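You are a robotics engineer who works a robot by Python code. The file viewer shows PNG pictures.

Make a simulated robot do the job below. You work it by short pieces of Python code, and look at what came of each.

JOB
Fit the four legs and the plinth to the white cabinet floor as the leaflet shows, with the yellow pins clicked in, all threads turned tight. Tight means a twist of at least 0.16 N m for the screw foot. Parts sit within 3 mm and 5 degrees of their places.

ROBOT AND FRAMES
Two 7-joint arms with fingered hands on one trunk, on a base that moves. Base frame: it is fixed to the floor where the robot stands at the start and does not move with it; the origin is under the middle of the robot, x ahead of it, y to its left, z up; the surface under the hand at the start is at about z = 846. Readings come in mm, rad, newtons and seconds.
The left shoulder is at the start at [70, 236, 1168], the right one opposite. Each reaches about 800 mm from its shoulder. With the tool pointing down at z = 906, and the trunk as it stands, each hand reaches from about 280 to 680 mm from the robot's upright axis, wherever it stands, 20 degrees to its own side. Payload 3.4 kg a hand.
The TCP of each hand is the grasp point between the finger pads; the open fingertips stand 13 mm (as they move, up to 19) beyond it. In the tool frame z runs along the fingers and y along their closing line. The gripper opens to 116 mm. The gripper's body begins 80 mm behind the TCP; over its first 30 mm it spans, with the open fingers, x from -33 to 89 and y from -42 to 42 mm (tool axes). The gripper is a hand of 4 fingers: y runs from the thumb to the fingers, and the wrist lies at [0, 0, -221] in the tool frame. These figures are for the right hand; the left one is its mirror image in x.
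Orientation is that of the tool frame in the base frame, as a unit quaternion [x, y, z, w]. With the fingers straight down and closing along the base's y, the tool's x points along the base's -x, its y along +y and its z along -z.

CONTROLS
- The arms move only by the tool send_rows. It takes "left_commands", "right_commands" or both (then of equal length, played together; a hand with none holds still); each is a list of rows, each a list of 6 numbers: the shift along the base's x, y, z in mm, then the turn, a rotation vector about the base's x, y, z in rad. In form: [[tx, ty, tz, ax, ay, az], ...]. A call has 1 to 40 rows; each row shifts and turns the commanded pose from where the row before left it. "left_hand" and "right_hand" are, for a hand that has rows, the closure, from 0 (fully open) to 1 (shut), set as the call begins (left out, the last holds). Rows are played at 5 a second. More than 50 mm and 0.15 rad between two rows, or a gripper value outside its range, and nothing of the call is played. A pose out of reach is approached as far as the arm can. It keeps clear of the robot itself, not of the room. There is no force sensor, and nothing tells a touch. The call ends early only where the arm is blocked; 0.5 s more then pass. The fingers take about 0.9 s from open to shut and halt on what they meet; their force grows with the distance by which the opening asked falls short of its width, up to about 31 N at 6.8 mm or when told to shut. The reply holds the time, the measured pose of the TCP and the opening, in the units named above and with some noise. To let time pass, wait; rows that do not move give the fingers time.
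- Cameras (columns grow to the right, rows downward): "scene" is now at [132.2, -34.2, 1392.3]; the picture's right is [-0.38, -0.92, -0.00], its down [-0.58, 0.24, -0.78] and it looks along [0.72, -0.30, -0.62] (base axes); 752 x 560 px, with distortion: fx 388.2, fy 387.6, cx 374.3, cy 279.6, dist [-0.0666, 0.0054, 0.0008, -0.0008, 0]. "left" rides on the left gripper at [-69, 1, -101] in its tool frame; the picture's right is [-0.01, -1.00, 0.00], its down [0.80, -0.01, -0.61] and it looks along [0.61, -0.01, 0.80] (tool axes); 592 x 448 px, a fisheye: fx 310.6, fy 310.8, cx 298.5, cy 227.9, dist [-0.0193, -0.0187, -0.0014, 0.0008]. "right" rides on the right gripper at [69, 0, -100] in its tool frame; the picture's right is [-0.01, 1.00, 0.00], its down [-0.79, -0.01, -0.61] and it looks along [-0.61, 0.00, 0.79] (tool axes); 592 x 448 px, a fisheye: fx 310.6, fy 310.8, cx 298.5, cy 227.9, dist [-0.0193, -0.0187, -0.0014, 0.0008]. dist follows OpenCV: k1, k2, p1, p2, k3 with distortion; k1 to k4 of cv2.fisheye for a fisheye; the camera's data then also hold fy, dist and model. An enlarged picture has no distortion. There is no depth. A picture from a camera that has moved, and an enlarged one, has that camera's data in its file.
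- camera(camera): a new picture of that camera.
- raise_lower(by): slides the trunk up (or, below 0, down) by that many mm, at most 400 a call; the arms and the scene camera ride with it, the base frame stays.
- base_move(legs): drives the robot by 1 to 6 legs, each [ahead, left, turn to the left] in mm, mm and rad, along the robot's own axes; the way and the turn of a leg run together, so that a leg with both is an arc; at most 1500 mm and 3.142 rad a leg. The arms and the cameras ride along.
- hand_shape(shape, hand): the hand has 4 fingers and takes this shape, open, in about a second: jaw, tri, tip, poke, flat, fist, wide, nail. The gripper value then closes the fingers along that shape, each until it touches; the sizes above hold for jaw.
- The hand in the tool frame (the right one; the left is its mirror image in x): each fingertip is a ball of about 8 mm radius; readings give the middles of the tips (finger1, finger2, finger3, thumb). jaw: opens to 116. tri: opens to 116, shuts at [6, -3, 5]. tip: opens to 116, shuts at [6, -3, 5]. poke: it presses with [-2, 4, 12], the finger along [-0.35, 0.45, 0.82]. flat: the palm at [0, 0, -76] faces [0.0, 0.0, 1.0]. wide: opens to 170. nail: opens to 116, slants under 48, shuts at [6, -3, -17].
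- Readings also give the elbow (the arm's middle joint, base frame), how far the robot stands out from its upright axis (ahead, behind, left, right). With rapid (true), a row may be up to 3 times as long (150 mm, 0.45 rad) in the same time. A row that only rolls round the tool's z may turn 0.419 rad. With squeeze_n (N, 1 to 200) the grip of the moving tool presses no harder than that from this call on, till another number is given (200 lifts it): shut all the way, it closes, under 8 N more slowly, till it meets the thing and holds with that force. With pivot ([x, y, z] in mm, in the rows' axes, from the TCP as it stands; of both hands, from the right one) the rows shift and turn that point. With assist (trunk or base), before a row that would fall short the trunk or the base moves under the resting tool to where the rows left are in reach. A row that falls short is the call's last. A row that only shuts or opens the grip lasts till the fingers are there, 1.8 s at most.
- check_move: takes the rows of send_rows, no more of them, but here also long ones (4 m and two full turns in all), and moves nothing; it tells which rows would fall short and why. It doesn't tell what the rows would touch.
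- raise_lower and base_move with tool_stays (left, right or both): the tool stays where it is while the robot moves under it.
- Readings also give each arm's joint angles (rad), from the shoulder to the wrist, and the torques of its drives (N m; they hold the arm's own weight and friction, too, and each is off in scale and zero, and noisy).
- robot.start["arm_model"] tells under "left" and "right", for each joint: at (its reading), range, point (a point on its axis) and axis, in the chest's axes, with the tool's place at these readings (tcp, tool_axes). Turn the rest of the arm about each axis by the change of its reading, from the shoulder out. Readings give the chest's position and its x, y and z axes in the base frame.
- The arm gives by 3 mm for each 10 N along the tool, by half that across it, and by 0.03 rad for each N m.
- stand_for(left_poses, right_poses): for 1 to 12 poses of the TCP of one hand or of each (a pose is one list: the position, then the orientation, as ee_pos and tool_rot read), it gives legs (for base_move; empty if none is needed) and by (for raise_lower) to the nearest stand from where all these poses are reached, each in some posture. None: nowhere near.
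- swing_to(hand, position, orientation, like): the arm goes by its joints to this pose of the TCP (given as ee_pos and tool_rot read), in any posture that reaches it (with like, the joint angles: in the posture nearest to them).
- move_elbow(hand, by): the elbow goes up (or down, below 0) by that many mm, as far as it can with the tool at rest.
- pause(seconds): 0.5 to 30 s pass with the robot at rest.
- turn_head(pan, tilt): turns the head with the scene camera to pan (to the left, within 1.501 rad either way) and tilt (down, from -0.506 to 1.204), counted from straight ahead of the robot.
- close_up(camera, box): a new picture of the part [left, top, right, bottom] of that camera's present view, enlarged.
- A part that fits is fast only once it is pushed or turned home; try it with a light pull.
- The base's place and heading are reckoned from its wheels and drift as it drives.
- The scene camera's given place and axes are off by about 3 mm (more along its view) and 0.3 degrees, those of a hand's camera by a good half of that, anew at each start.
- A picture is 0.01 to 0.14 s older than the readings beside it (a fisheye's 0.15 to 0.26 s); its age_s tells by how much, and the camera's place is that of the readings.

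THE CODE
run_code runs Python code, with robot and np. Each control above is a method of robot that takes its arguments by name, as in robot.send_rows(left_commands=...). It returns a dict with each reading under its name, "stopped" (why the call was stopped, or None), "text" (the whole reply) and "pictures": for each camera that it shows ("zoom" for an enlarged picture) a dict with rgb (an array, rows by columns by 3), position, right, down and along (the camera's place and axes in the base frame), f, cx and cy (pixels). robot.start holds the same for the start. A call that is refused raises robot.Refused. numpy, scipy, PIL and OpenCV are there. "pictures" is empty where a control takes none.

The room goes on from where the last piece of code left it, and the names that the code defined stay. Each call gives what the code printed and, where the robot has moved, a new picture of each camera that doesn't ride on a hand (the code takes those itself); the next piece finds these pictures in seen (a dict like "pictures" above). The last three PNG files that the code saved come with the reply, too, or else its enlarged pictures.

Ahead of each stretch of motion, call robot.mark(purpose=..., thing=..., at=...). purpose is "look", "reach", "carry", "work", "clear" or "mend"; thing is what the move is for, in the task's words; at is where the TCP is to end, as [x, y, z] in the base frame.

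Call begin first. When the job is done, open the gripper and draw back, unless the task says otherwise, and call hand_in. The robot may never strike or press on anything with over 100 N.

Request:
begin()

```text
The code runs in /workdir/runs/start0.
clock: 0.0
left_ee_pos: [383.5, 148.4, 1141.8]
left_tool_rot: [-0.001, 1.0, 0.0, 0.0]
left_grip_width: 115.8
left_shape: jaw
left_fingertips: [[-19.3, 66.2, 5.8], [19.0, 66.3, 4.7], [20.0, -66.3, 5.2], [-19.2, -65.7, 4.7]]
left_joint angles: [1.815, 0.756, -1.21, 1.925, -1.192, 1.99, -0.284]
left_joint torques: [9.59, -1.13, 5.37, -1.15, -0.06, 0.06, 0.1]
left_elbow: [276.6, 403.6, 1228.7]
right_ee_pos: [330.9, -479.7, 1047.5]
right_tool_rot: [0.0, 1.0, 0.0, -0.001]
right_grip_width: 115.9
right_shape: jaw
right_fingertips: [[19.3, 65.4, 5.0], [-19.5, 66.1, 4.7], [-19.5, -66.0, 5.3], [18.9, -66.1, 4.1]]
right_joint angles: [0.946, 1.885, -0.745, 1.963, -1.314, 1.703, 1.744]
right_joint torques: [3.32, 6.23, 5.74, -1.56, -0.07, 0.02, 0.0]
right_elbow: [29.5, -503.5, 1222.1]
trunk travel left (down, up): [-675.0, 265.0]
robot x, y, heading: [0.8, -0.8, -0.002]
stands out: [479.0, 263.0, 473.0, 565.0]
chest position: [3.3, -1.0, 1169.0]
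chest axes: [[1.0, 0.0, -0.0019], [0.0, 1.0, 0.001], [0.0019, -0.001, 1.0]]
head pan, tilt: [-0.391, 0.67]
at 0 s; pictures: scene
```

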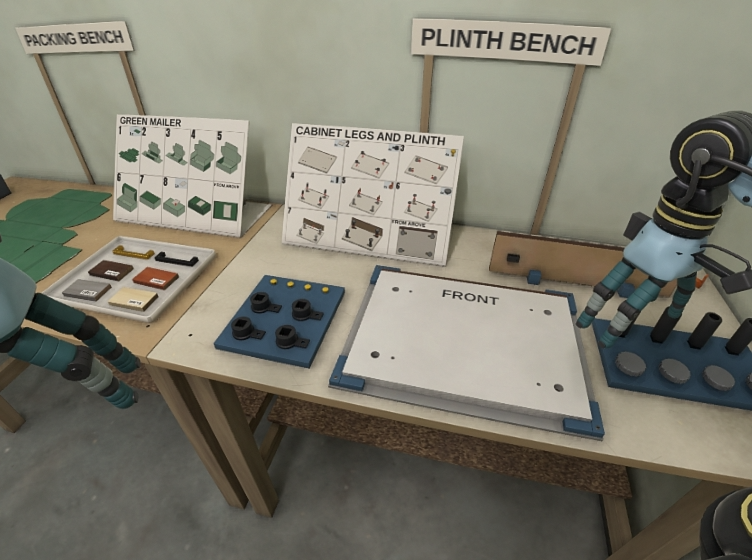

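```python
from PIL import Image
def save(p,name):
    Image.fromarray(np.asarray(p['rgb']).astype(np.uint8)).save(name)
r=robot.close_up(camera='scene',box=[275,115,470,270])
print(r['text']); 
save(r['pictures']['zoom'],'leaf.png')
print(robot.start.keys())
print(robot.start['arm_model'])
print({k:v for k,v in robot.start['pictures']['scene'].items() if k!='rgb'})
print({k:v for k,v in r['pictures']['zoom'].items() if k!='rgb'}, r['pictures']['zoom']['rgb'].shape)
```

```text
3.55 times; it has an f, cx and cy of its own
dict_keys(['stopped', 'text', 'clock', 'left_ee_pos', 'left_tool_rot', 'left_grip_width', 'left_shape', 'left_fingertips', 'left_joint angles', 'left_joint torques', 'left_elbow', 'right_ee_pos', 'right_tool_rot', 'right_grip_width', 'right_shape', 'right_fingertips', 'right_joint angles', 'right_joint torques', 'right_elbow', 'trunk travel left (down, up)', 'robot x, y, heading', 'stands out', 'chest position', 'chest axes', 'head pan, tilt', 'pictures', 'arm_model'])
{'left': {'at': [1.81584, 0.75555, -1.20882, 1.92492, -1.19171, 1.9888, -0.28484], 'range': [[-1.15192, 2.96706], [-0.40143, 2.56563], [-2.56563, 2.56563], [0.03491, 2.51327], [-2.86234, 2.86234], [-2.00713, 2.00713], [-3.00197, 3.00197]], 'point': [[67.8, 170.3, 0.1], [67.8, 237.2, 0.0], [125.7, 293.5, 14.5], [276.2, 405.3, 62.8], [325.5, 331.9, 112.2], [378.7, 151.2, 196.4], [378.8, 151.1, 141.4]], 'axis': [[0.0, -1.0, 0.001], [-0.2444, 0.0009, 0.9697], [-0.7058, -0.6859, -0.1772], [0.464, -0.2585, -0.8473], [-0.2575, 0.8758, -0.4082], [0.9591, 0.2829, 0.0022], [-0.0028, 0.0017, 1.0]], 'slides': [False, False, False, False, False, False, False], 'tcp': [379.3, 150.8, -25.0], 'tool_axes': [[-1.0, -0.002, -0.0027], [-0.002, 1.0, -0.0017], [0.0028, -0.0017, -1.0]]}, 'right': {'at': [0.94562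, 1.88513, -0.74438, 1.96332, -1.31493, 1.70396, 1.74323], 'range': [[-1.15192, 2.96706], [-0.40143, 2.56563], [-2.56563, 2.56563], [0.03491, 2.51327], [-2.86234, 2.86234], [-2.00713, 2.00713], [-3.00197, 3.00197]], 'point': [[67.8, -168.1, 0.4], [67.8, -235.0, 0.4], [47.2, -313.0, 15.3], [26.5, -501.0, 56.4], [125.1, -512.0, 76.8], [326.5, -476.8, 104.6], [326.6, -476.9, 49.6]], 'axis': [[0.0, -1.0, 0.001], [-0.5837, -0.0008, -0.812], [-0.2511, -0.9508, 0.1814], [-0.1724, 0.2284, 0.9582], [0.9761, 0.1703, 0.1351], [-0.1717, 0.9852, -0.0015], [0.0026, -0.0011, -1.0]], 'slides': [False, False, False, False, False, False, False], 'tcp': [327.1, -477.1, -116.8], 'tool_axes': [[-1.0, -0.0002, -0.0026], [-0.0002, 1.0, -0.0011], [0.0026, -0.0011, -1.0]]}}
{'position': array([ 132.2,  -34.2, 1392.3]), 'right': array([-3.812e-01, -9.245e-01, -2.000e-04]), 'down': array([-0.5753,  0.2374, -0.7827]), 'along': array([ 0.7237, -0.2983, -0.6224]), 'f': 388.2, 'cx': 374.3, 'cy': 279.6, 'fy': 387.6, 'dist': array([-0.0666,  0.0054,  0.0008, -0.0008,  0.    ]), 'model': 'radial', 'age_s': 0.041}
{'position': array([ 132.2,  -34.2, 1392.3]), 'right': array([-3.812e-01, -9.245e-01, -2.000e-04]), 'down': array([-0.5753,  0.2374, -0.7827]), 'along': array([ 0.7237, -0.2983, -0.6224]), 'f': 1376.4, 'cx': 382.0, 'cy': 594.8, 'age_s': 0.041} (561, 752, 3)
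at 0 s; pictures: leaf.png
```

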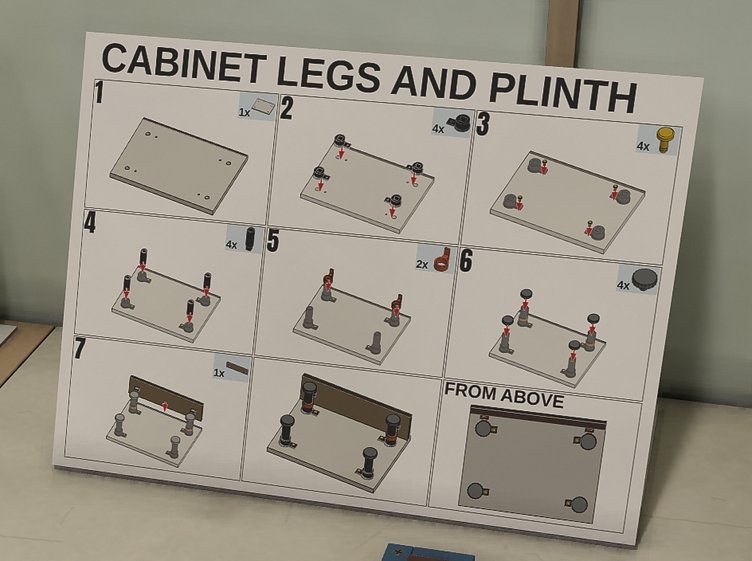

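```python
def zoom(cam,box,name=None):
    r=robot.close_up(camera=cam,box=list(map(float,box)))
    p=r['pictures']['zoom']
    if name: save(p,name)
    return p
a=zoom('scene',[340,135,465,195],'z1.png')
b=zoom('scene',[280,168,400,222],'z2.png')
c=zoom('scene',[280,200,400,260],'z3.png')
```

```text
at 0 s; pictures: z1.png, z2.png, z3.png
```

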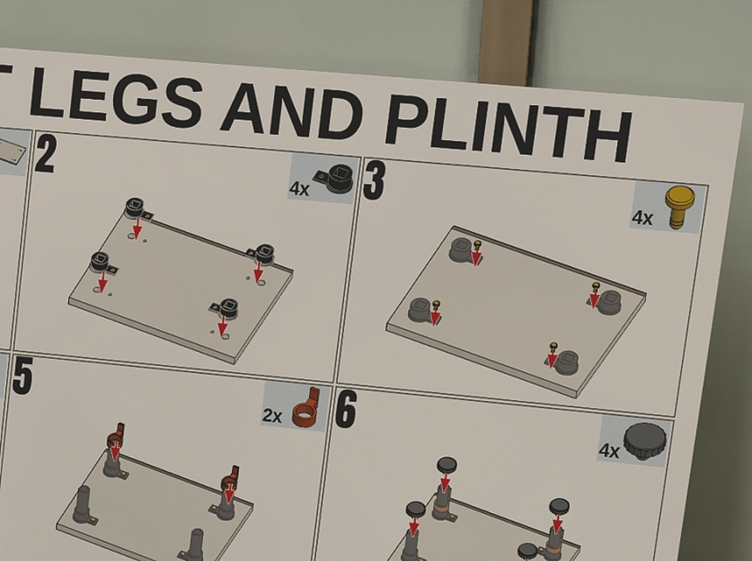

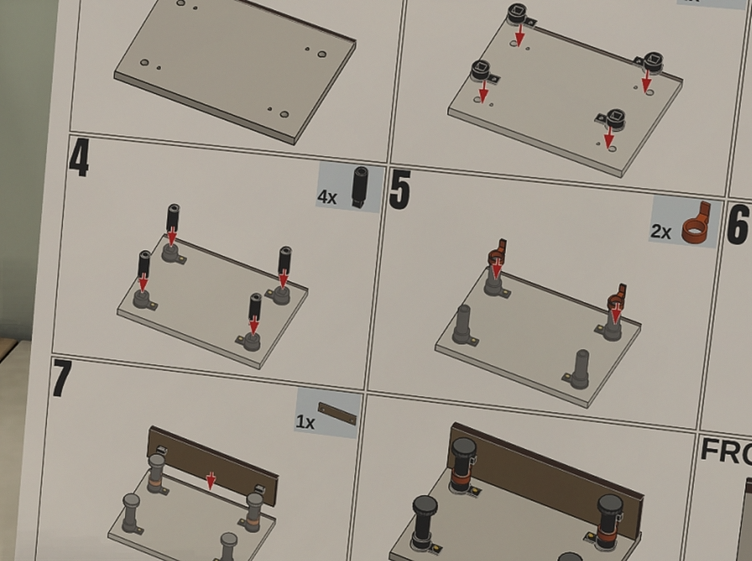

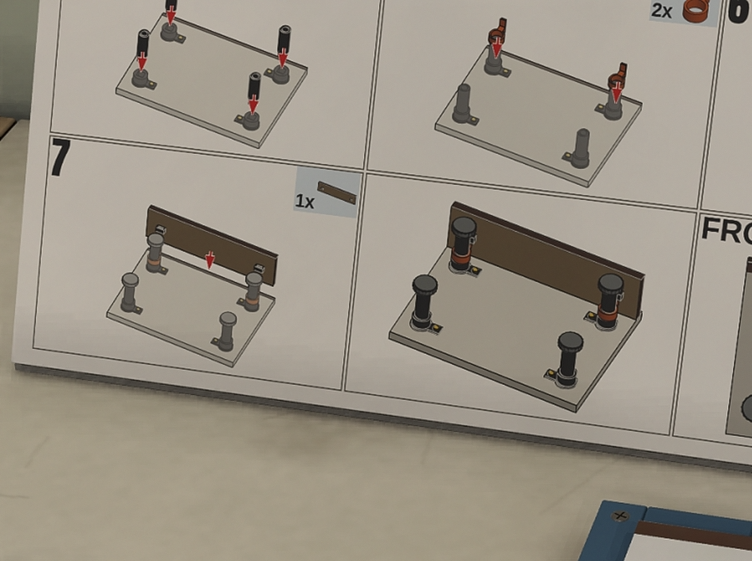

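```python
a=zoom('scene',[345,180,465,265],'z1.png')
b=zoom('scene',[205,260,355,375],'z2.png')
c=zoom('scene',[480,220,752,420],'z3.png')
```

```text
at 0 s; pictures: z1.png, z2.png, z3.png
```

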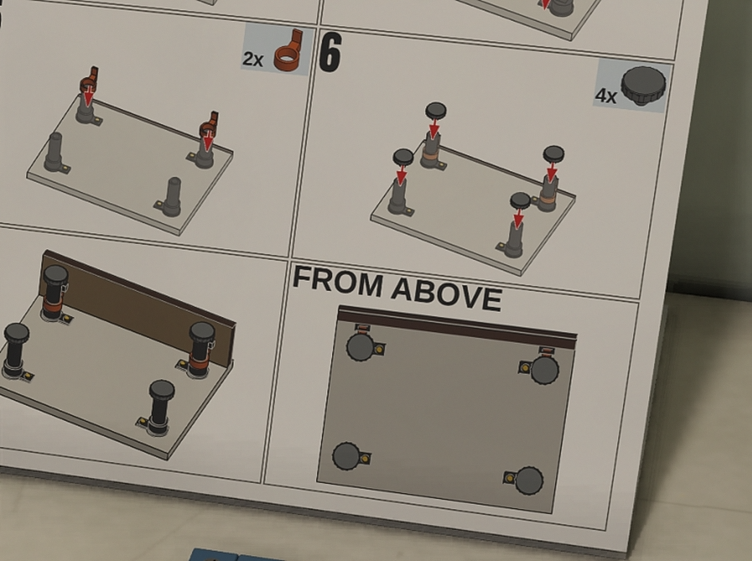

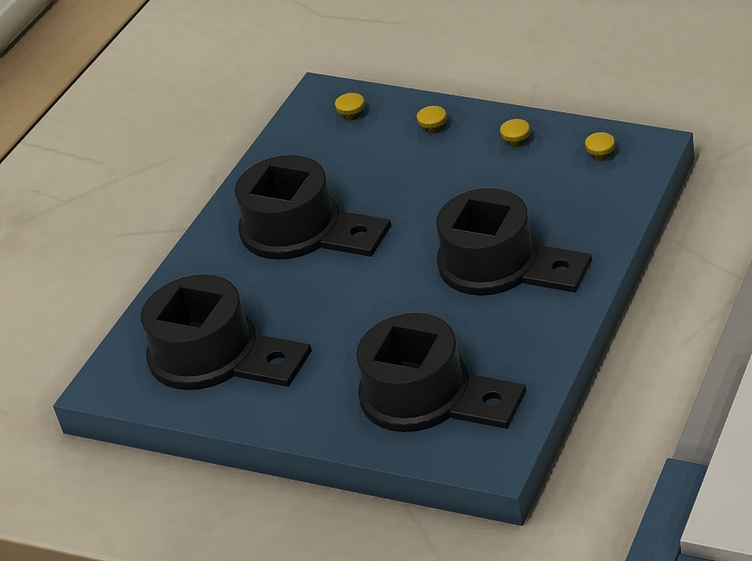

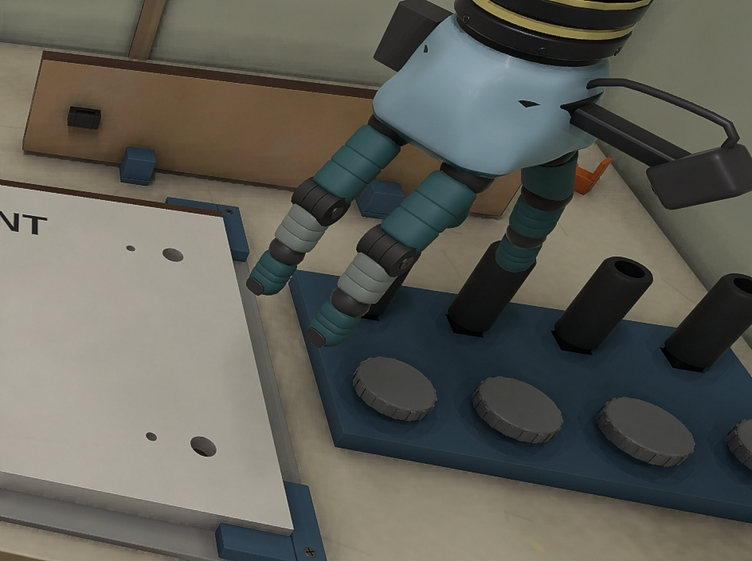

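```python
import cv2
from scipy.spatial.transform import Rotation as Rot
def ray(p,u,v):
    if p.get('model')=='radial':
        K=np.array([[p['f'],0,p['cx']],[0,p['fy'],p['cy']],[0,0,1]])
        x,y=cv2.undistortPointsIter(np.array([[[u,v]]],float),K,np.asarray(p['dist'],float),None,None,(3,50,1e-9))[0,0]
    elif 'dist' in p:
        K=np.array([[p['f'],0,p['cx']],[0,p['fy'],p['cy']],[0,0,1]])
        x,y=cv2.fisheye.undistortPoints(np.array([[[u,v]]],float),K,np.asarray(p['dist'],float))[0,0]
    else:
        x=(u-p['cx'])/p['f']; y=(v-p['cy'])/p.get('fy',p['f'])
    d=x*np.array(p['right'])+y*np.array(p['down'])+np.array(p['along'])
    return d/np.linalg.norm(d)
def onz(p,u,v,z):
    d=ray(p,u,v); o=np.array(p['position'],float)
    return o+d*(z-o[2])/d[2]
def proj(p,X):
    X=np.atleast_2d(np.array(X,float))-np.array(p['position'])
    c=np.stack([X@np.array(p['right']),X@np.array(p['down']),X@np.array(p['along'])],1)
    K=np.array([[p['f'],0,p['cx']],[0,p.get('fy',p['f']),p['cy']],[0,0,1]])
    if p.get('model')=='radial':
        uv=cv2.projectPoints(c,np.zeros(3),np.zeros(3),K,np.asarray(p['dist'],float))[0][:,0]
    elif 'dist' in p:
        uv=cv2.fisheye.projectPoints(c[None],np.zeros(3),np.zeros(3),K,np.asarray(p['dist'],float))[0][0]
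    else:
        uv=c[:,:2]/c[:,2:]*[K[0,0],K[1,1]]+[K[0,2],K[1,2]]
    return uv
def tri(obs):
    A=np.zeros((3,3));b=np.zeros(3);L=[]
    for p,u,v in obs:
        d=ray(p,u,v);o=np.array(p['position'],float);M=np.eye(3)-np.outer(d,d)
        A+=M;b+=M@o;L.append((M,o))
    X=np.linalg.solve(A,b)
    return X,[round(float(np.linalg.norm(M@(X-o))),2) for M,o in L]
def cam(c,name=None):
    r=robot.camera(camera=c);p=r['pictures'][c]
    if name: save(p,name)
    return p
np.set_printoptions(precision=2,suppress=True,linewidth=150)
S0=robot.start['pictures']['scene']
L0=cam('left','l.png');R0=cam('right','r.png')
print({k:v for k,v in L0.items() if k!='rgb'})
print({k:v for k,v in R0.items() if k!='rgb'})
for n,(u,v) in dict(tbl_fl=(148,357),tbl_fr=(752,479),tbl_bl=(281,204),trayFL=(216,350),trayFR=(308,367),board_bl=(343,371),board_br=(591,418),board_tl=(380,270),board_tr=(567,296),h1=(375,354),h2=(558,387),h3=(395,289),h4=(547,312)).items():
    print(n,onz(S0,u,v,846),onz(S0,u,v,870))
```

```text
{'position': array([ 450.9,  149.3, 1242. ]), 'right': array([ 0.01, -1.  ,  0.  ]), 'down': array([-0.79, -0.01,  0.61]), 'along': array([-0.61, -0.01, -0.79]), 'f': 310.6, 'cx': 298.5, 'cy': 227.9, 'fy': 310.8, 'dist': array([-0.02, -0.02, -0.  ,  0.  ]), 'model': 'fisheye', 'age_s': 0.227}
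{'position': array([ 262.9, -478.1, 1149.8]), 'right': array([0.01, 1.  , 0.  ]), 'down': array([ 0.8 , -0.01,  0.61]), 'along': array([ 0.61, -0.  , -0.8 ]), 'f': 310.6, 'cx': 298.5, 'cy': 227.9, 'fy': 310.8, 'dist': array([-0.02, -0.02, -0.  ,  0.  ]), 'model': 'fisheye', 'age_s': 0.21}
tbl_fl [714.5  176.94 846.  ] [688.92 167.66 870.  ]
tbl_fr [ 129.25 -625.84  846.  ] [ 129.38 -599.85  870.  ]
tbl_bl [1214.93 -175.69  846.  ] [1167.37 -169.47  870.  ]
trayFL [685.05  56.29 846.  ] [660.76  52.31 870.  ]
trayFR [582.27 -92.92 846.  ] [562.5  -90.34 870.  ]
board_bl [ 550.52 -147.41  846.  ] [ 532.15 -142.44  870.  ]
board_br [ 307.72 -480.35  846.  ] [ 300.01 -460.75  870.  ]
board_tl [ 795.67 -322.07  846.  ] [ 766.53 -309.43  870.  ]
board_tr [ 553.86 -663.25  846.  ] [ 535.33 -635.62  870.  ]
h1 [ 565.   -213.96  846.  ] [ 545.98 -206.06  870.  ]
h2 [ 376.15 -473.28  846.  ] [ 365.43 -453.99  870.  ]
h3 [ 719.4  -325.37  846.  ] [ 693.6  -312.58  870.  ]
h4 [ 531.08 -585.99  846.  ] [ 513.55 -561.75  870.  ]
at 0 s; pictures: l.png, r.png
```

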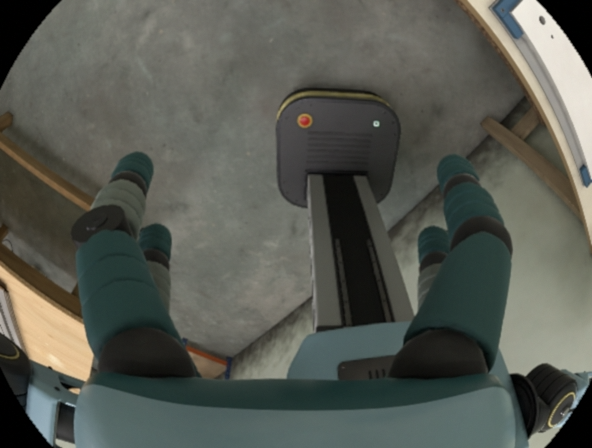

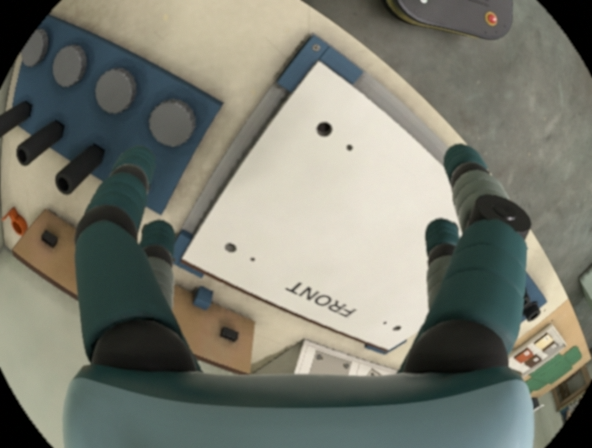

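```python
Ra=zoom('right',[0,20,240,200],'z1.png')
Rb=zoom('right',[0,150,260,380],'z2.png')
Rc=zoom('right',[190,30,450,370],'z3.png')
```

```text
at 0 s; pictures: z1.png, z2.png, z3.png
```

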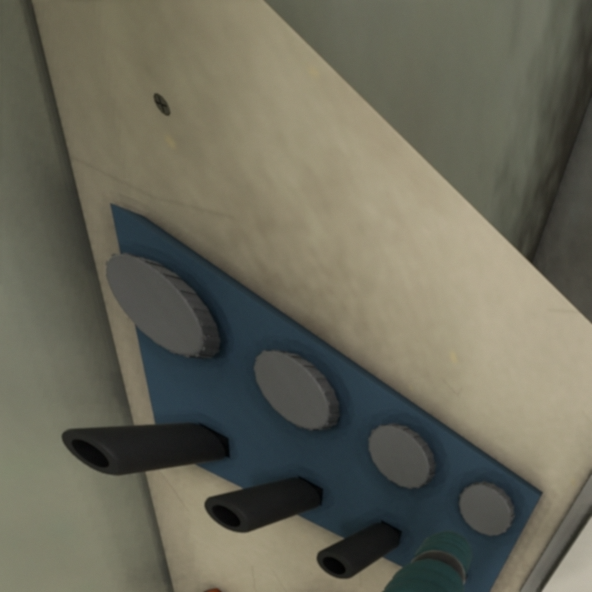

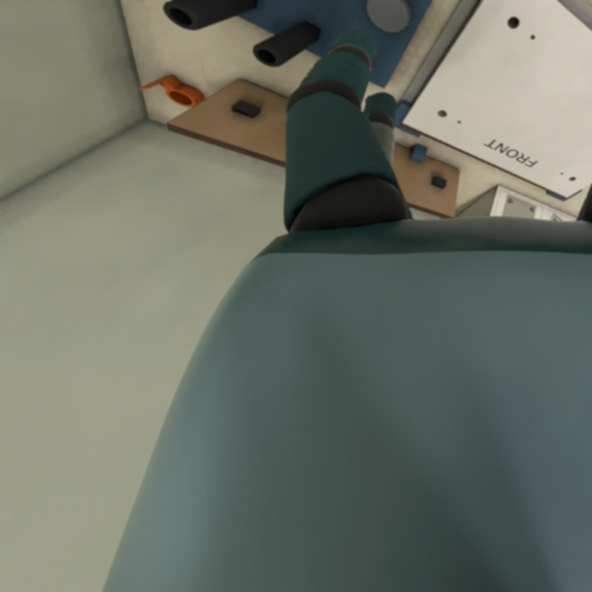

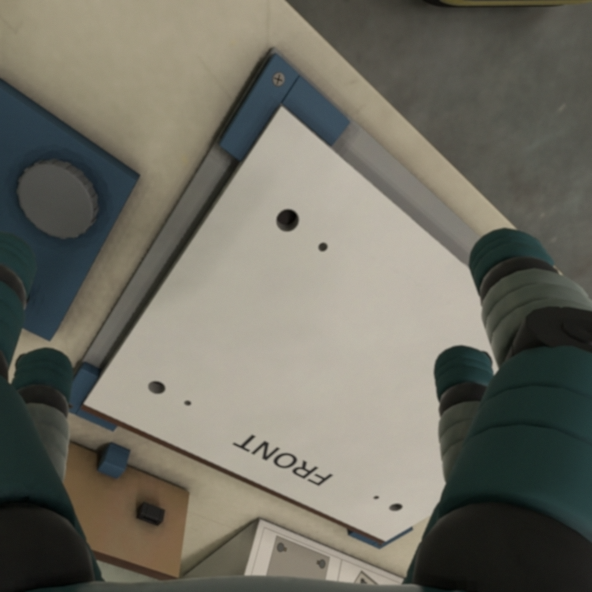

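```python
Sa=zoom('scene',[320,250,620,450],'z1.png')
Sb=zoom('scene',[480,215,620,320],'z2.png')
Sc=zoom('scene',[620,240,752,380],'z3.png')
```

```text
at 0 s; pictures: z1.png, z2.png, z3.png
```

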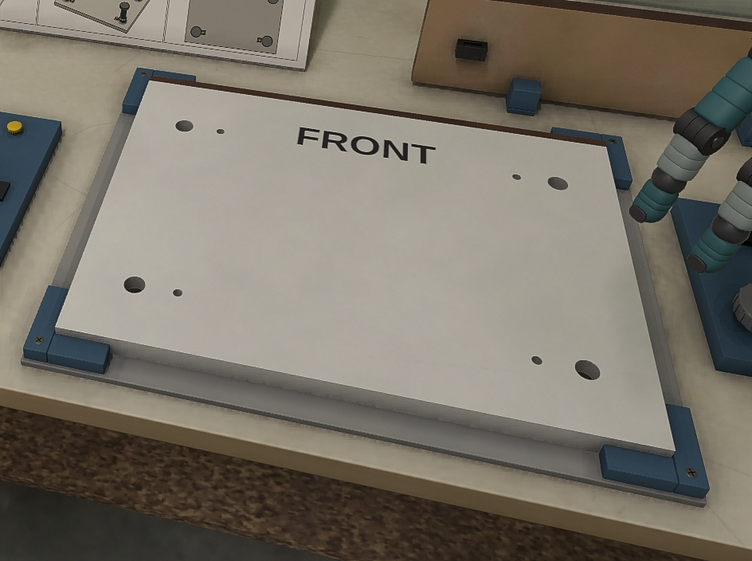

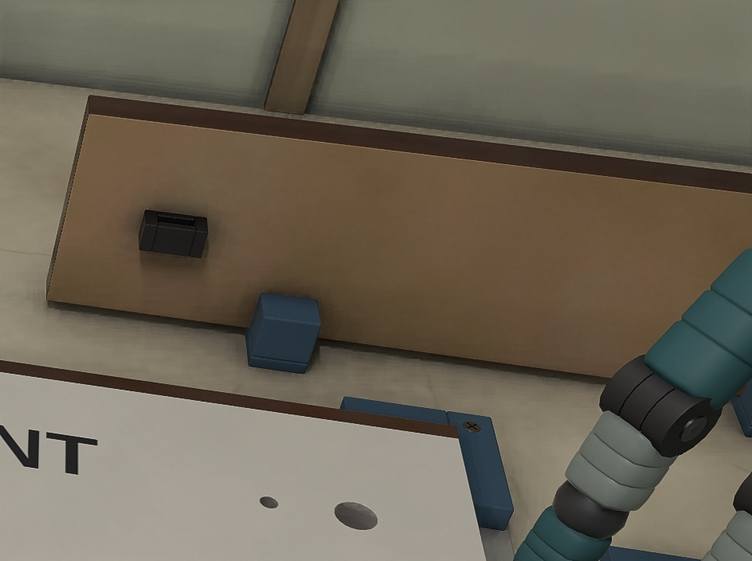

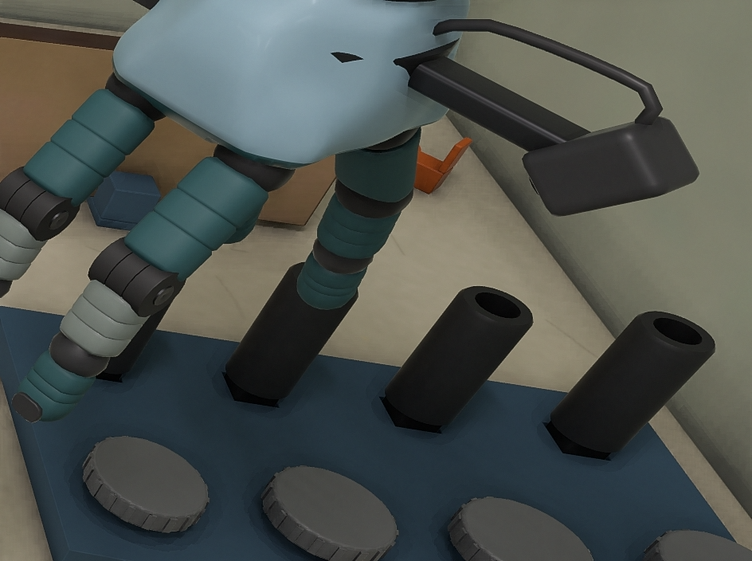

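```python
pts={}
for n,a,b in [('nearR',(587,370),(287.5,220)),('nearRs',(537,360),(323,247)),('farR',(558,183),(156.5,387.5)),('farRs',(516.5,177),(187.5,403)),('farL',(184,126),(396,507)),('farLs',(220.5,131.5),(376,497)),('cNR',(674,451),(282,106)),('cFR',(605,146),(83,405)),('cFL',(148,80),(386,541)),('screw',(692,472),(279,79))]:
    X,e=tri([(Sa,*a),(Rc,*b)]);pts[n]=X;print(n,X,e)
for n,a in [('nearL',(134.5,285)),('nearLs',(177.5,293)),('cNL',(55,328))]:
    pts[n]=onz(Sa,*a,872);print(n,pts[n])
```

```text
nearR [ 362.14 -453.86  869.  ] [1.92, 1.92]
nearRs [ 380.96 -428.46  869.37] [1.76, 1.76]
farR [ 512.09 -564.33  866.47] [2.09, 2.09]
farRs [ 531.33 -538.64  865.97] [1.84, 1.84]
farL [ 694.84 -314.61  866.64] [0.86, 0.86]
farLs [ 676.07 -340.76  866.36] [1.05, 1.05]
cNR [ 296.08 -459.8   870.12] [1.85, 1.85]
cFR [ 535.37 -636.91  863.47] [1.93, 1.93]
cFL [ 769.1  -312.17  865.88] [0.74, 0.74]
screw [ 283.06 -461.77  866.47] [1.5, 1.5]
nearL [ 542.67 -204.83  872.  ]
nearLs [ 524.24 -230.25  872.  ]
cNL [ 528.31 -139.96  872.  ]
at 0 s; pictures: none, as the robot has not moved
```

```python
TH=-0.632
def B(X,th=None):
    th=TH if th is None else th
    X=np.array(X,float);c,s=np.cos(th),np.sin(th)
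    return np.array([c*X[0]+s*X[1],-s*X[0]+c*X[1],X[2]])
for n in pts: print(n,B(pts[n]))
print('table right edge',B(onz(Ra,35,0,846)),B(onz(Ra,172,590,846)),B(onz(Rb,148,118,846)),B(onz(Sc,620,340,846)),B(onz(Sc,470,150,846)))
print('front edge',B(onz(Ra,267,0,846)),B(onz(Ra,590,322,846)),B(onz(S0,148,357,846)))
print('back',B(onz(S0,281,204,846)),B(onz(Sb,0,78,846)))
X,e=tri([(Sc,676,330),(Ra,91,453)]);print('tube4',B(X),e)
X,e=tri([(Sc,497,304),(Ra,227,516)]);print('tube3',B(X),e)
X,e=tri([(Sc,146,478),(Rc,56,199)]);print('foot1',B(X),e)
X,e=tri([(Sc,330,507),(Ra,398,456)]);print('foot2',B(X),e)
X,e=tri([(Sc,468,139),(Rb,143,87)]);print('clip tip',B(X),e)
X,e=tri([(Sb,90,114),(Rc,180,576)]);print('plinth top L',B(X),e)
X,e=tri([(Sb,47,299),(Rc,189,490)]);print('plinth bot L',B(X),e)
print('plinth bot R',B(onz(Sc,304,226,848)),B(onz(Rb,242,80,848)))
for n,(u,v) in dict(s1=(259,299),s2=(300,304),s3=(241,323),s4=(286,331)).items(): print(n,B(onz(S0,u,v,885)))
for n,(u,v) in dict(p1=(274,281),p4=(325,289)).items(): print(n,B(onz(S0,u,v,870)))
print('shelf',B(onz(S0,632,465,300)),B(onz(S0,270,422,300)))
print('leg',B(onz(S0,270,515,0)),B(onz(S0,240,505,0)))
print('base', [onz(L0,*uv,250) for uv in [(335,90),(280,105),(395,105),(280,200),(395,200)]])
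```

```text
nearR [ 560.32 -152.26  869.  ]
nearRs [ 560.49 -120.64  869.37]
farR [ 746.57 -152.81  866.47]
farRs [ 746.91 -120.71  865.97]
farL [746.49 156.64 866.64]
farLs [746.79 124.45 866.36]
cNR [ 510.52 -196.07  870.12]
cFR [ 808.23 -197.62  863.47]
cFL [804.96 202.48 865.88]
screw [ 501.18 -205.35  866.47]
nearL [558.85 155.32 872.  ]
nearLs [559.01 123.92 872.  ]
cNL [508.95 199.18 872.  ]
table right edge [ 536.05 -561.27  846.  ] [ 967.26 -566.91  846.  ] [1074.84 -566.95  846.  ] [ 829.03 -567.48  846.  ] [ 994.78 -564.06  846.  ]
front edge [ 468.   -466.63  846.  ] [ 469.89 -273.59  846.  ] [471.97 564.86 846.  ]
back [1084.06  575.98  846.  ] [1085.36  -12.06  846.  ]
tube4 [ 686.6  -456.49  965.62] [0.78, 0.78]
tube3 [ 684.58 -392.74  967.73] [1.67, 1.67]
foot1 [ 632.18 -279.58  880.72] [3.22, 3.22]
foot2 [ 628.71 -349.21  887.21] [3.29, 3.29]
clip tip [1206.94 -708.49  717.53] [3.88, 3.88]
plinth top L [884.18 -37.96 946.59] [1.84, 1.84]
plinth bot L [888.06 -38.86 844.94] [2.64, 2.64]
plinth bot R [ 888.49 -437.6   848.  ] [ 879.62 -434.06  848.  ]
s1 [631.76 410.36 885.  ]
s2 [637.6  325.23 885.  ]
s3 [561.94 411.87 885.  ]
s4 [563.43 322.02 885.  ]
p1 [708.45 416.61 870.  ]
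p4 [709.26 300.25 870.  ]
shelf [ 798.14 -556.77  300.  ] [689.32 523.8  300.  ]
leg [523.58 504.5    0.  ] [526.61 616.9    0.  ]
base [array([246.07,  30.24, 250.  ]), array([191.28, 205.65, 250.  ]), array([ 209.62, -174.68,  250.  ]), array([-175.63,  211.83,  250.  ]), array([-166.81, -234.27,  250.  ])]
at 0 s; pictures: none, as the robot has not moved
```

```python
print('wall',[B(onz(L0,*uv,0)) for uv in [(232,360),(310,298),(395,235),(480,148)]])
print('wall',[B(onz(Ra,*uv,0)) for uv in [(535,255),(590,130)]])
AM=robot.start['arm_model']
def fk(side,q,full=False):
    m=AM[side];R=np.eye(3);t=np.zeros(3);P=[];A=[]
    for i in range(7):
        a=np.array(m['axis'][i]);a=a/np.linalg.norm(a);p=np.array(m['point'][i])
        P.append(R@p+t);A.append(R@a)
        Ri=Rot.from_rotvec(a*(q[i]-m['at'][i])).as_matrix()
        t=t+R@(p-Ri@p);R=R@Ri
    tcp=R@np.array(m['tcp'])+t;Rt=R@np.array(m['tool_axes']).T
    return (tcp,Rt,np.array(P),np.array(A)) if full else (tcp,Rt)
for s in ['left','right']:
    print(fk(s,robot.start[s+'_joint angles'],True)[:3])
    print('zero',fk(s,np.zeros(7),True))
import inspect
print([m for m in dir(robot) if not m.startswith('_')])
```

```text
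wall [array([-1951.76,  -576.43,     0.  ]), array([-880.37, -569.06,    0.  ]), array([-215.02, -621.86,    0.  ]), array([ 428.6 , -593.56,    0.  ])]
wall [array([ 380.95, -572.75,    0.  ]), array([ 150.2 , -552.52,    0.  ])]
(array([379.28, 151.29, -25.58]), array([[-1., -0.,  0.],
       [-0.,  1.,  0.],
       [-0.,  0., -1.]]), array([[ 67.8 , 170.3 ,   0.1 ],
       [ 67.8 , 237.2 ,   0.  ],
       [125.69, 293.53,  14.45],
       [276.2 , 405.39,  62.58],
       [325.62, 331.98, 111.84],
       [379.06, 151.25, 195.82],
       [379.06, 151.26, 140.82]]))
zero (array([  69.18,  236.47, -798.35]), array([[ 0.,  1.,  0.],
       [ 1., -0., -0.],
       [-0.,  0., -1.]]), array([[  67.8 ,  170.3 ,    0.1 ],
       [  67.77,  237.2 ,    0.04],
       [  67.88,  237.15,  -82.01],
       [  96.93,  236.96, -273.42],
       [  68.43,  236.89, -370.61],
       [  68.81,  236.63, -576.94],
       [  68.91,  236.64, -631.95]]), array([[ 0., -1.,  0.],
       [ 1., -0.,  0.],
       [-0.,  0.,  1.],
       [-0., -1.,  0.],
       [-0.,  0.,  1.],
       [-0., -1.,  0.],
       [-0.,  0.,  1.]]))
(array([ 327.27, -476.92, -116.89]), array([[-1.,  0.,  0.],
       [ 0.,  1.,  0.],
       [-0.,  0., -1.]]), array([[  67.8 , -168.1 ,    0.4 ],
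       [  67.8 , -235.  ,    0.4 ],
       [  47.2 , -313.  ,   15.29],
       [  26.51, -501.01,   56.35],
       [ 125.11, -512.05,   76.73],
       [ 326.52, -476.92,  104.51],
       [ 326.66, -476.95,   49.51]]))
zero (array([  69.36, -236.05, -797.87]), array([[-0.,  1.,  0.],
       [ 1.,  0., -0.],
       [-0.,  0., -1.]]), array([[  67.8 , -168.1 ,    0.4 ],
       [  67.75, -235.  ,    0.43],
       [  67.92, -235.1 ,  -81.61],
       [  97.01, -235.31, -272.96],
       [  68.45, -235.46, -370.14],
       [  68.92, -235.76, -576.47],
       [  69.07, -235.79, -631.47]]), array([[ 0., -1.,  0.],
       [-1.,  0., -0.],
       [ 0., -0., -1.],
       [ 0., -1.,  0.],
       [ 0., -0., -1.],
       [-0., -1.,  0.],
       [ 0., -0., -1.]]))
['Refused', 'start']
at 0 s; pictures: none, as the robot has not moved
```

```python
from scipy.optimize import least_squares
def Rdown(az):
    # tool pointing down, tool x at azimuth az (rad, base frame)
    x=np.array([np.cos(az),np.sin(az),0]);z=np.array([0,0,-1.]);return np.stack([x,np.cross(z,x),z],1)
def ik(side,p,R,q0,w=0.02):
    rg=np.array(AM[side]['range'])
    q0=np.clip(q0,rg[:,0]+1e-3,rg[:,1]-1e-3)
    def f(q):
        t,Rt=fk(side,q)
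        return np.r_[(t-p)/10,Rot.from_matrix(Rt@R.T).as_rotvec()*20,w*(q-q0)]
    s=least_squares(f,q0,bounds=(rg[:,0],rg[:,1]))
    return s.x,np.linalg.norm(s.fun[:6])
st=np.array([245,180,1169.])
qL=np.array(robot.start['left_joint angles']);qR=np.array(robot.start['right_joint angles'])
for side,n,p,az in [('left','s3',(562,412,890),0),('left','s1',(632,410,890),0),('left','nearL',(560,157,890),0),('left','farL',(747,157,890),0),('left','p1',(709,417,875),0),
   ('right','s4',(563,322,890),0),('right','s2',(637,325,890),0),('right','p3',(709,339,875),0),('right','nearR',(560,-153,890),np.pi),('right','farR',(747,-153,890),np.pi),('right','t4',(686,-457,950),np.pi),('right','f4',(625,-475,890),np.pi),('right','nearR',(560,-153,1030),np.pi),('right','farL',(747,157,1030),np.pi),('right','nearL',(560,157,1030),np.pi)]:
    q0=(qL if side=='left' else qR).copy()
    if side=='right' and az==0: q0=qL.copy()
    q,e=ik(side,np.array(p)-st,Rdown(az+(np.pi if side=='left' else 0)),q0)
    print(side,n,q,round(e,3),fk(side,q,True)[2][3])
def W(X,th=None):
    th=TH if th is None else th
    X=np.array(X,float);c,s=np.cos(th),np.sin(th)
    return np.array([c*X[0]-s*X[1],s*X[0]+c*X[1],X[2]])
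def pose(p,R): return list(map(float,p))+list(map(float,Rot.from_matrix(R).as_quat()))
print(robot.stand_for(left_poses=[pose(W(p),Rdown(TH+np.pi)) for p in [(562,412,890),(560,157,890),(747,157,890),(709,417,875)]],right_poses=[pose(W(p),Rdown(TH)) for p in [(563,322,890),(709,339,875)]]+[pose(W(p),Rdown(TH+np.pi)) for p in [(560,-153,890),(747,-153,890),(686,-457,950)]]))
```

```text
left s3 [ 1.37  1.31 -1.6   2.43 -1.77  1.47 -0.43] 0.0 [164.94 493.64 -20.75]
left s1 [ 1.38  1.14 -1.56  2.16 -1.73  1.48 -0.55] 0.0 [206.17 473.42 -26.14]
left nearL [ 1.4   0.26 -1.62  1.99 -1.76  1.56  0.16] 0.0 [335.01 281.03 -48.01]
left farL [ 1.46  0.09 -1.6   1.2  -1.66  1.49 -0.46] 0.0 [340.98 234.55 -31.52]
left p1 [ 1.38  0.96 -1.56  1.81 -1.71  1.46 -0.72] 0.0 [244.6  445.1  -33.88]
right s4 [ 1.44 -0.17 -1.65  1.53 -1.69  1.51  0.13] 0.0 [ 330.4  -161.72  -35.42]
right s2 [ 1.46 -0.2  -1.64  1.24 -1.66  1.49 -0.12] 0.0 [ 328.01 -151.77  -30.85]
right p3 [ 1.39 -0.4  -1.57  0.71 -1.73  1.48 -0.46] 0.163 [ 304.37 -101.77  -43.1 ]
right nearR [ 0.73  1.67 -0.98  2.37 -1.7   1.34  2.31] 0.0 [  77.06 -509.44   14.24]
right farR [ 1.05  1.   -1.05  1.57 -1.84  1.64  2.06] 0.0 [ 221.48 -451.52  -71.02]
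right t4 [ 1.2   1.24 -0.96  0.86 -1.83  1.68  1.14] 0.0 [ 177.69 -485.8   -24.6 ]
right f4 [ 0.81  1.46 -0.91  1.06 -1.59  1.45  1.15] 0.0 [ 117.31 -504.54  -21.81]
right nearR [ 0.96  1.67 -0.67  2.34 -1.32  1.74  2.29] 0.0 [  72.83 -508.84   24.57]
right farL [ 1.5   0.21 -1.21  1.33 -1.73  1.89  2.65] 0.0 [ 340.97 -265.29   -8.5 ]
right nearL [-1.    2.57  1.33  2.17 -1.08  1.29  3.  ] 2.977 [ 276.53 -360.38  128.09]
{'stopped': None, 'text': 'legs: [[375.0, -150.0, 0.0], [0.0, 0.0, -0.262]]\nby: 200.0', 'legs': [[375.0, -150.0, 0.0], [0.0, 0.0, -0.262]], 'by': 200.0, 'pictures': {}}
at 0 s; pictures: scene
```

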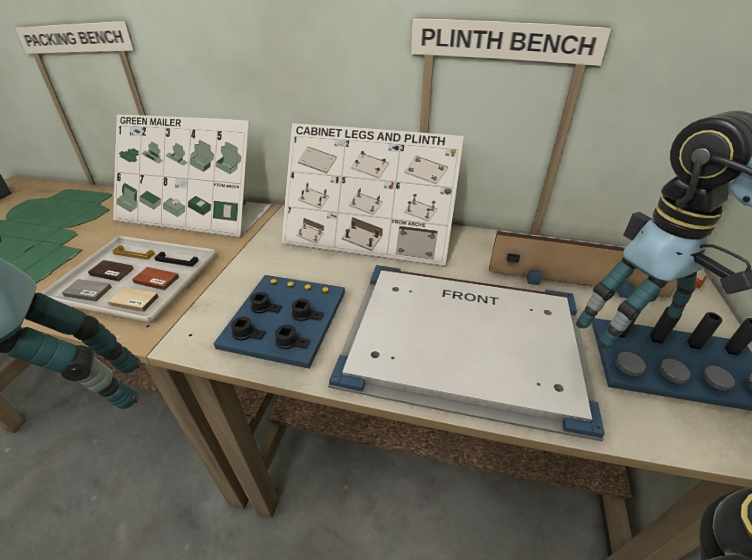

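```python
STATE={'r':robot.start}
def upd(r):
    if 'left_ee_pos' in r: STATE['r']=r
    if r.get('stopped'): print('STOPPED:',r['stopped'])
    return r
def leg_to(x,y,h):
    x0,y0,h0=STATE['r']['robot x, y, heading']
    d=Rot.from_euler('z',-h0).apply([x-x0,y-y0,0]);t=h-h0
    k=np.sinc(t/2/np.pi)
    a=Rot.from_euler('z',-t/2).apply(d)/k
    return [float(a[0]),float(a[1]),float(t)]
t=W((245,185,0));lg=leg_to(t[0],t[1],-0.527);print(lg)
robot.mark(purpose='reach',thing='leg sockets on their tray',at=list(map(float,W((610,370,1142)))))
r=upd(robot.base_move(legs=[lg]));print(r['text'])
r=upd(robot.turn_head(pan=-0.2,tilt=0.95));print(r['text'])
```

```text
[297.5323194576307, 86.17207861057136, -0.525]
clock: 2.9
left_ee_pos: [708.5, -56.0, 1141.6]
left_tool_rot: [0.258, 0.966, 0.001, 0.0]
left_grip_width: 115.8
left_shape: jaw
left_fingertips: [[-19.3, 66.2, 5.8], [19.0, 66.3, 4.7], [20.0, -66.3, 5.2], [-19.2, -65.7, 4.7]]
left_joint angles: [1.817, 0.754, -1.21, 1.925, -1.19, 1.99, -0.283]
left_joint torques: [9.41, -1.42, 5.13, -1.7, -0.16, 0.02, 0.0]
left_elbow: [745.5, 214.5, 1230.0]
right_ee_pos: [349.3, -573.6, 1051.0]
right_tool_rot: [0.26, 0.966, 0.001, -0.001]
right_grip_width: 115.9
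right_shape: jaw
right_fingertips: [[19.3, 65.4, 5.0], [-19.5, 66.1, 4.7], [-19.5, -66.0, 5.3], [18.9, -66.1, 4.1]]
right_joint angles: [0.946, 1.885, -0.744, 1.963, -1.314, 1.705, 1.744]
right_joint torques: [2.8, 5.8, 5.76, -1.86, -0.14, 0.06, -0.02]
right_elbow: [75.8, -441.8, 1225.6]
trunk travel left (down, up): [-675.0, 265.0]
robot x, y, heading: [303.8, 5.0, -0.521]
stands out: [478.0, 263.0, 473.0, 565.0]
chest position: [304.7, 4.8, 1167.8]
chest axes: [[0.8651, -0.5015, -0.0013], [0.5015, 0.8651, 0.0009], [0.0007, -0.0014, 1.0]]
head pan, tilt: [-0.391, 0.67]
clock: 4.1
left_ee_pos: [710.2, -57.9, 1141.4]
left_tool_rot: [0.258, 0.966, 0.001, 0.0]
left_grip_width: 115.8
left_shape: jaw
left_fingertips: [[-19.3, 66.2, 5.8], [19.0, 66.3, 4.7], [20.0, -66.3, 5.2], [-19.2, -65.7, 4.7]]
left_joint angles: [1.817, 0.754, -1.21, 1.923, -1.19, 1.99, -0.284]
left_joint torques: [9.85, -1.13, 5.76, -1.45, -0.12, 0.04, 0.04]
left_elbow: [745.5, 214.5, 1230.0]
right_ee_pos: [348.3, -574.2, 1049.4]
right_tool_rot: [0.26, 0.966, 0.001, -0.001]
right_grip_width: 115.9
right_shape: jaw
right_fingertips: [[19.3, 65.4, 5.0], [-19.5, 66.1, 4.7], [-19.5, -66.0, 5.3], [18.9, -66.1, 4.1]]
right_joint angles: [0.944, 1.883, -0.744, 1.962, -1.314, 1.705, 1.742]
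right_joint torques: [3.3, 6.3, 5.85, -1.65, -0.08, 0.03, -0.01]
right_elbow: [78.1, -441.5, 1223.8]
trunk travel left (down, up): [-675.0, 265.0]
robot x, y, heading: [303.8, 5.0, -0.521]
stands out: [479.0, 263.0, 473.0, 565.0]
chest position: [305.2, 4.4, 1167.8]
chest axes: [[0.8651, -0.5015, -0.0018], [0.5015, 0.8651, 0.001], [0.0011, -0.0018, 1.0]]
head pan, tilt: [-0.201, 0.948]
at 4 s; pictures: scene
```

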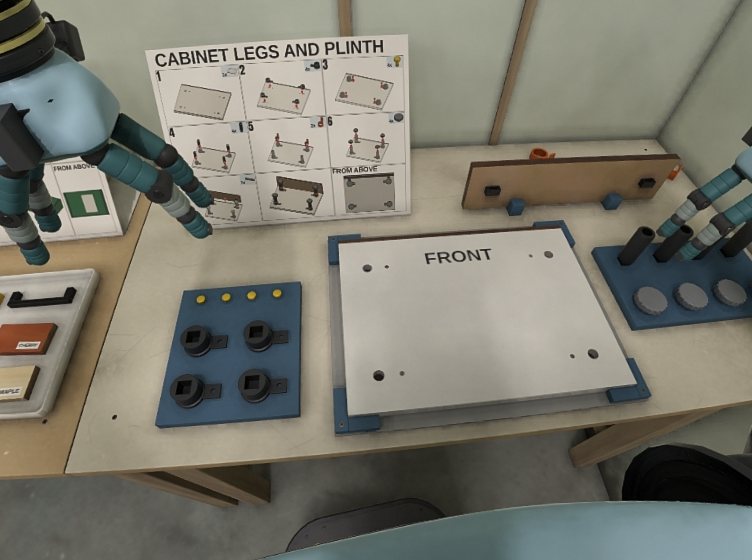

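```python
S1=seen['scene']
print({k:v for k,v in S1.items() if k!='rgb'})
a=zoom('scene',[290,50,415,140],'z1.png')
b=zoom('scene',[225,105,350,195],'z2.png')
c=zoom('scene',[262,150,412,225],'z3.png')
r=robot.camera(camera='left');print(r.keys());print(r['text'])
```

```text
{'position': array([ 402.7,  -69.3, 1370.1]), 'right': array([-0.66, -0.75, -0.  ]), 'down': array([-0.61,  0.54, -0.58]), 'along': array([ 0.44, -0.39, -0.81]), 'f': 388.2, 'cx': 374.3, 'cy': 279.6, 'fy': 387.6, 'dist': array([-0.07,  0.01,  0.  , -0.  ,  0.  ]), 'model': 'radial', 'age_s': 0.041}
dict_keys(['stopped', 'text', 'taken', 'pictures'])
taken
at 4 s; pictures: z1.png, z2.png, z3.png
```

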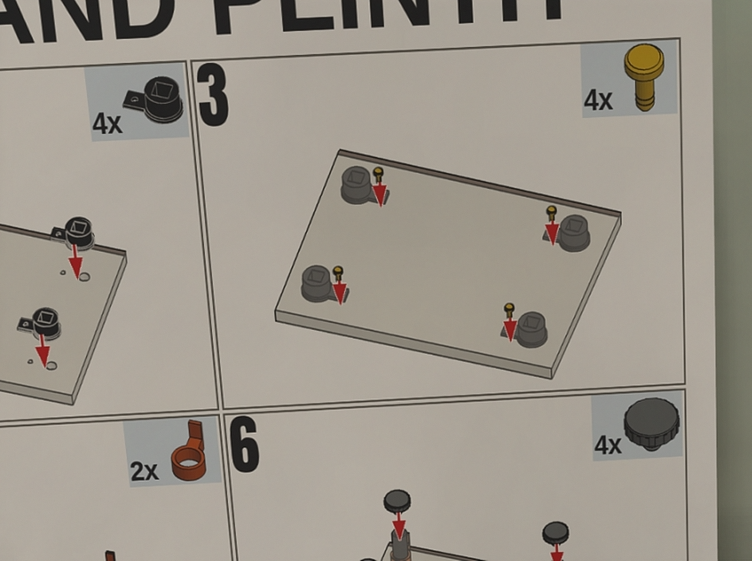

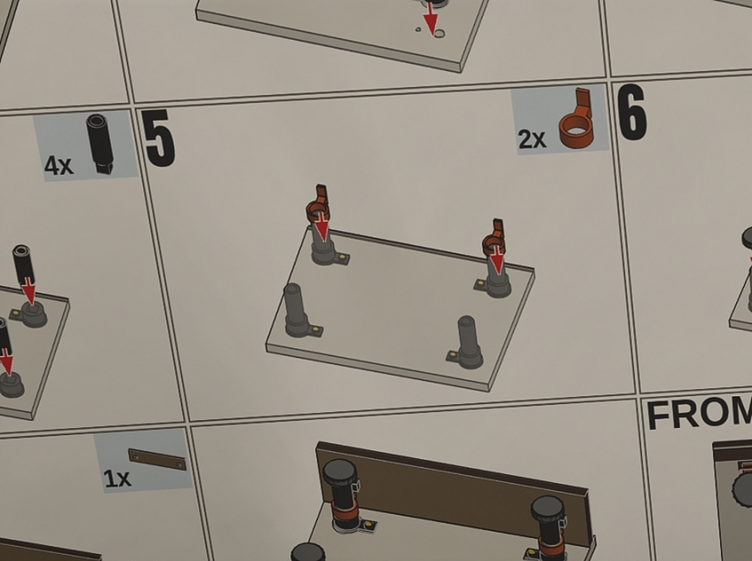

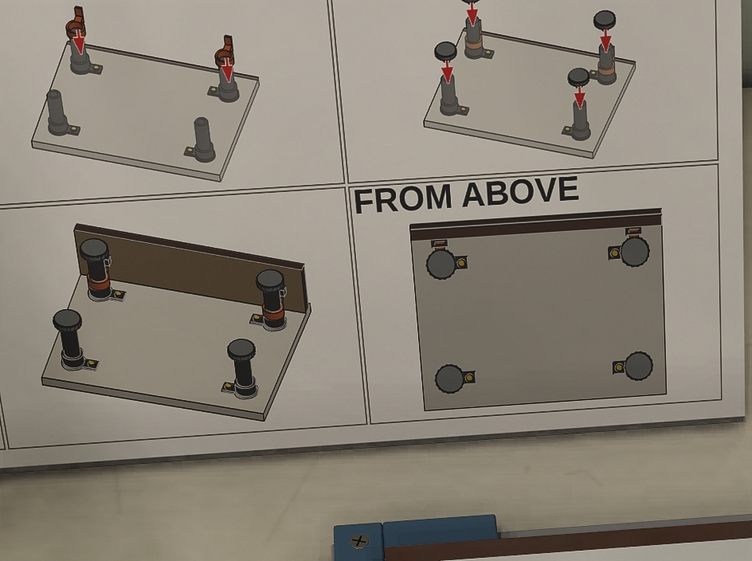

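```python
S1a=zoom('scene',[150,275,310,430],'z1.png')
S1b=zoom('scene',[455,130,700,230],'z2.png')
S1c=zoom('scene',[585,205,752,335],'z3.png')
```

```text
at 4 s; pictures: z1.png, z2.png, z3.png
```

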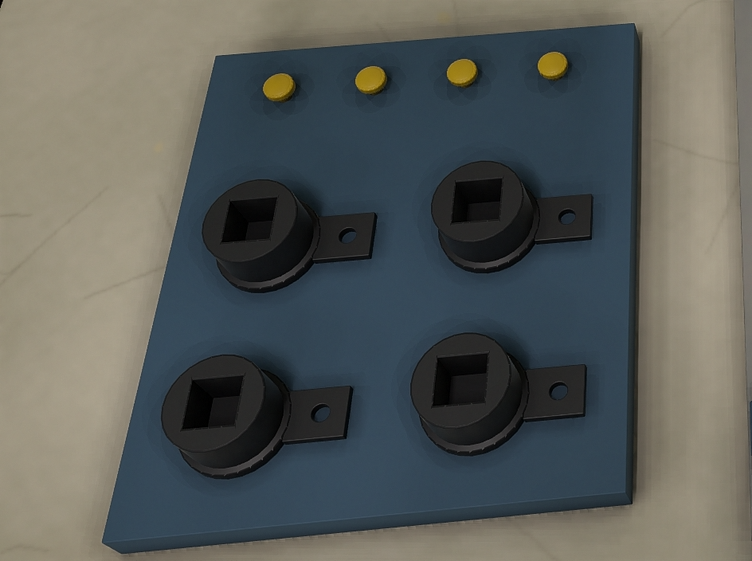

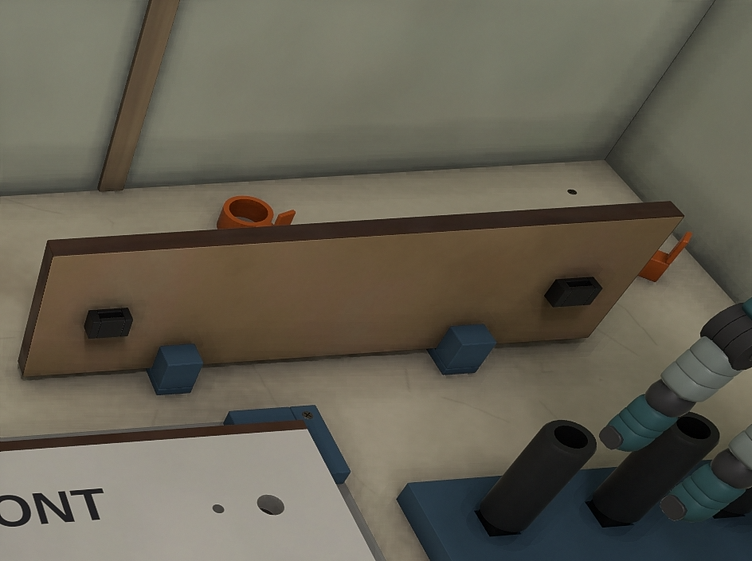

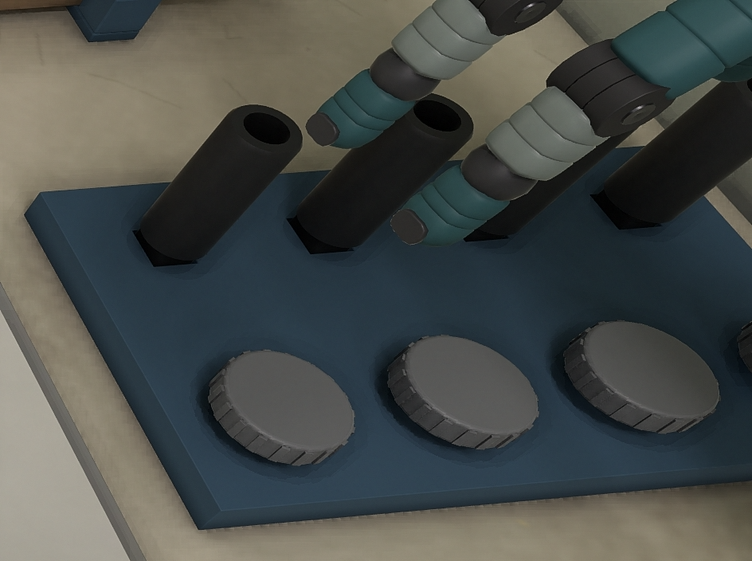

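```python
np.set_printoptions(precision=4,suppress=True,linewidth=150)
for c in ['left','right','scene']:
    for i in range(4):
        p=cam(c);print(c,p['position'],p['right'],p['along'],p['age_s'])
L1=cam('left','l.png');R1=cam('right','r.png')
r=robot.check_move(left_commands=[[0,0,-10,0,0,0]]);print(r)
```

```text
left [ 768.   -90.4 1242.5] [-0.4911 -0.8711 -0.0004] [-0.5298  0.2991 -0.7936] 0.227
left [ 768.   -90.4 1242.5] [-0.4911 -0.8711 -0.0004] [-0.5298  0.2991 -0.7936] 0.227
left [ 768.   -90.4 1242.5] [-0.4911 -0.8711 -0.0004] [-0.5298  0.2991 -0.7936] 0.227
left [ 768.   -90.4 1242.5] [-0.4911 -0.8711 -0.0004] [-0.5298  0.2991 -0.7936] 0.227
right [ 290.8 -537.3 1150.1] [0.5095 0.8604 0.0014] [ 0.5197 -0.3065 -0.7975] 0.211
right [ 290.8 -537.3 1150.1] [0.5095 0.8604 0.0014] [ 0.5197 -0.3065 -0.7975] 0.211
right [ 290.8 -537.3 1150.1] [0.5095 0.8604 0.0014] [ 0.5197 -0.3065 -0.7975] 0.211
right [ 290.8 -537.3 1150.1] [0.5095 0.8604 0.0014] [ 0.5197 -0.3065 -0.7975] 0.211
scene [ 402.7  -69.3 1370.1] [-0.6643 -0.7474 -0.0006] [ 0.4353 -0.3862 -0.8132] 0.041
scene [ 402.7  -69.3 1370.1] [-0.6643 -0.7474 -0.0006] [ 0.4353 -0.3862 -0.8132] 0.041
scene [ 402.7  -69.3 1370.1] [-0.6643 -0.7474 -0.0006] [ 0.4353 -0.3862 -0.8132] 0.041
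scene [ 402.7  -69.3 1370.1] [-0.6643 -0.7474 -0.0006] [ 0.4353 -0.3862 -0.8132] 0.041
{'stopped': None, 'text': 'every row is in reach\nleft fingertips at the last pose, as now bent (base frame): [[758.0, -8.0, 1128.0], [726.0, 11.0, 1128.0], [660.0, -103.0, 1128.0], [692.0, -122.0, 1128.0]]', 'every row is in reach': '', 'left fingertips at the last pose, as now bent (base frame)': [[758.0, -8.0, 1128.0], [726.0, 11.0, 1128.0], [660.0, -103.0, 1128.0], [692.0, -122.0, 1128.0]], 'pictures': {}}
at 4 s; pictures: scene, l.png, r.png
```

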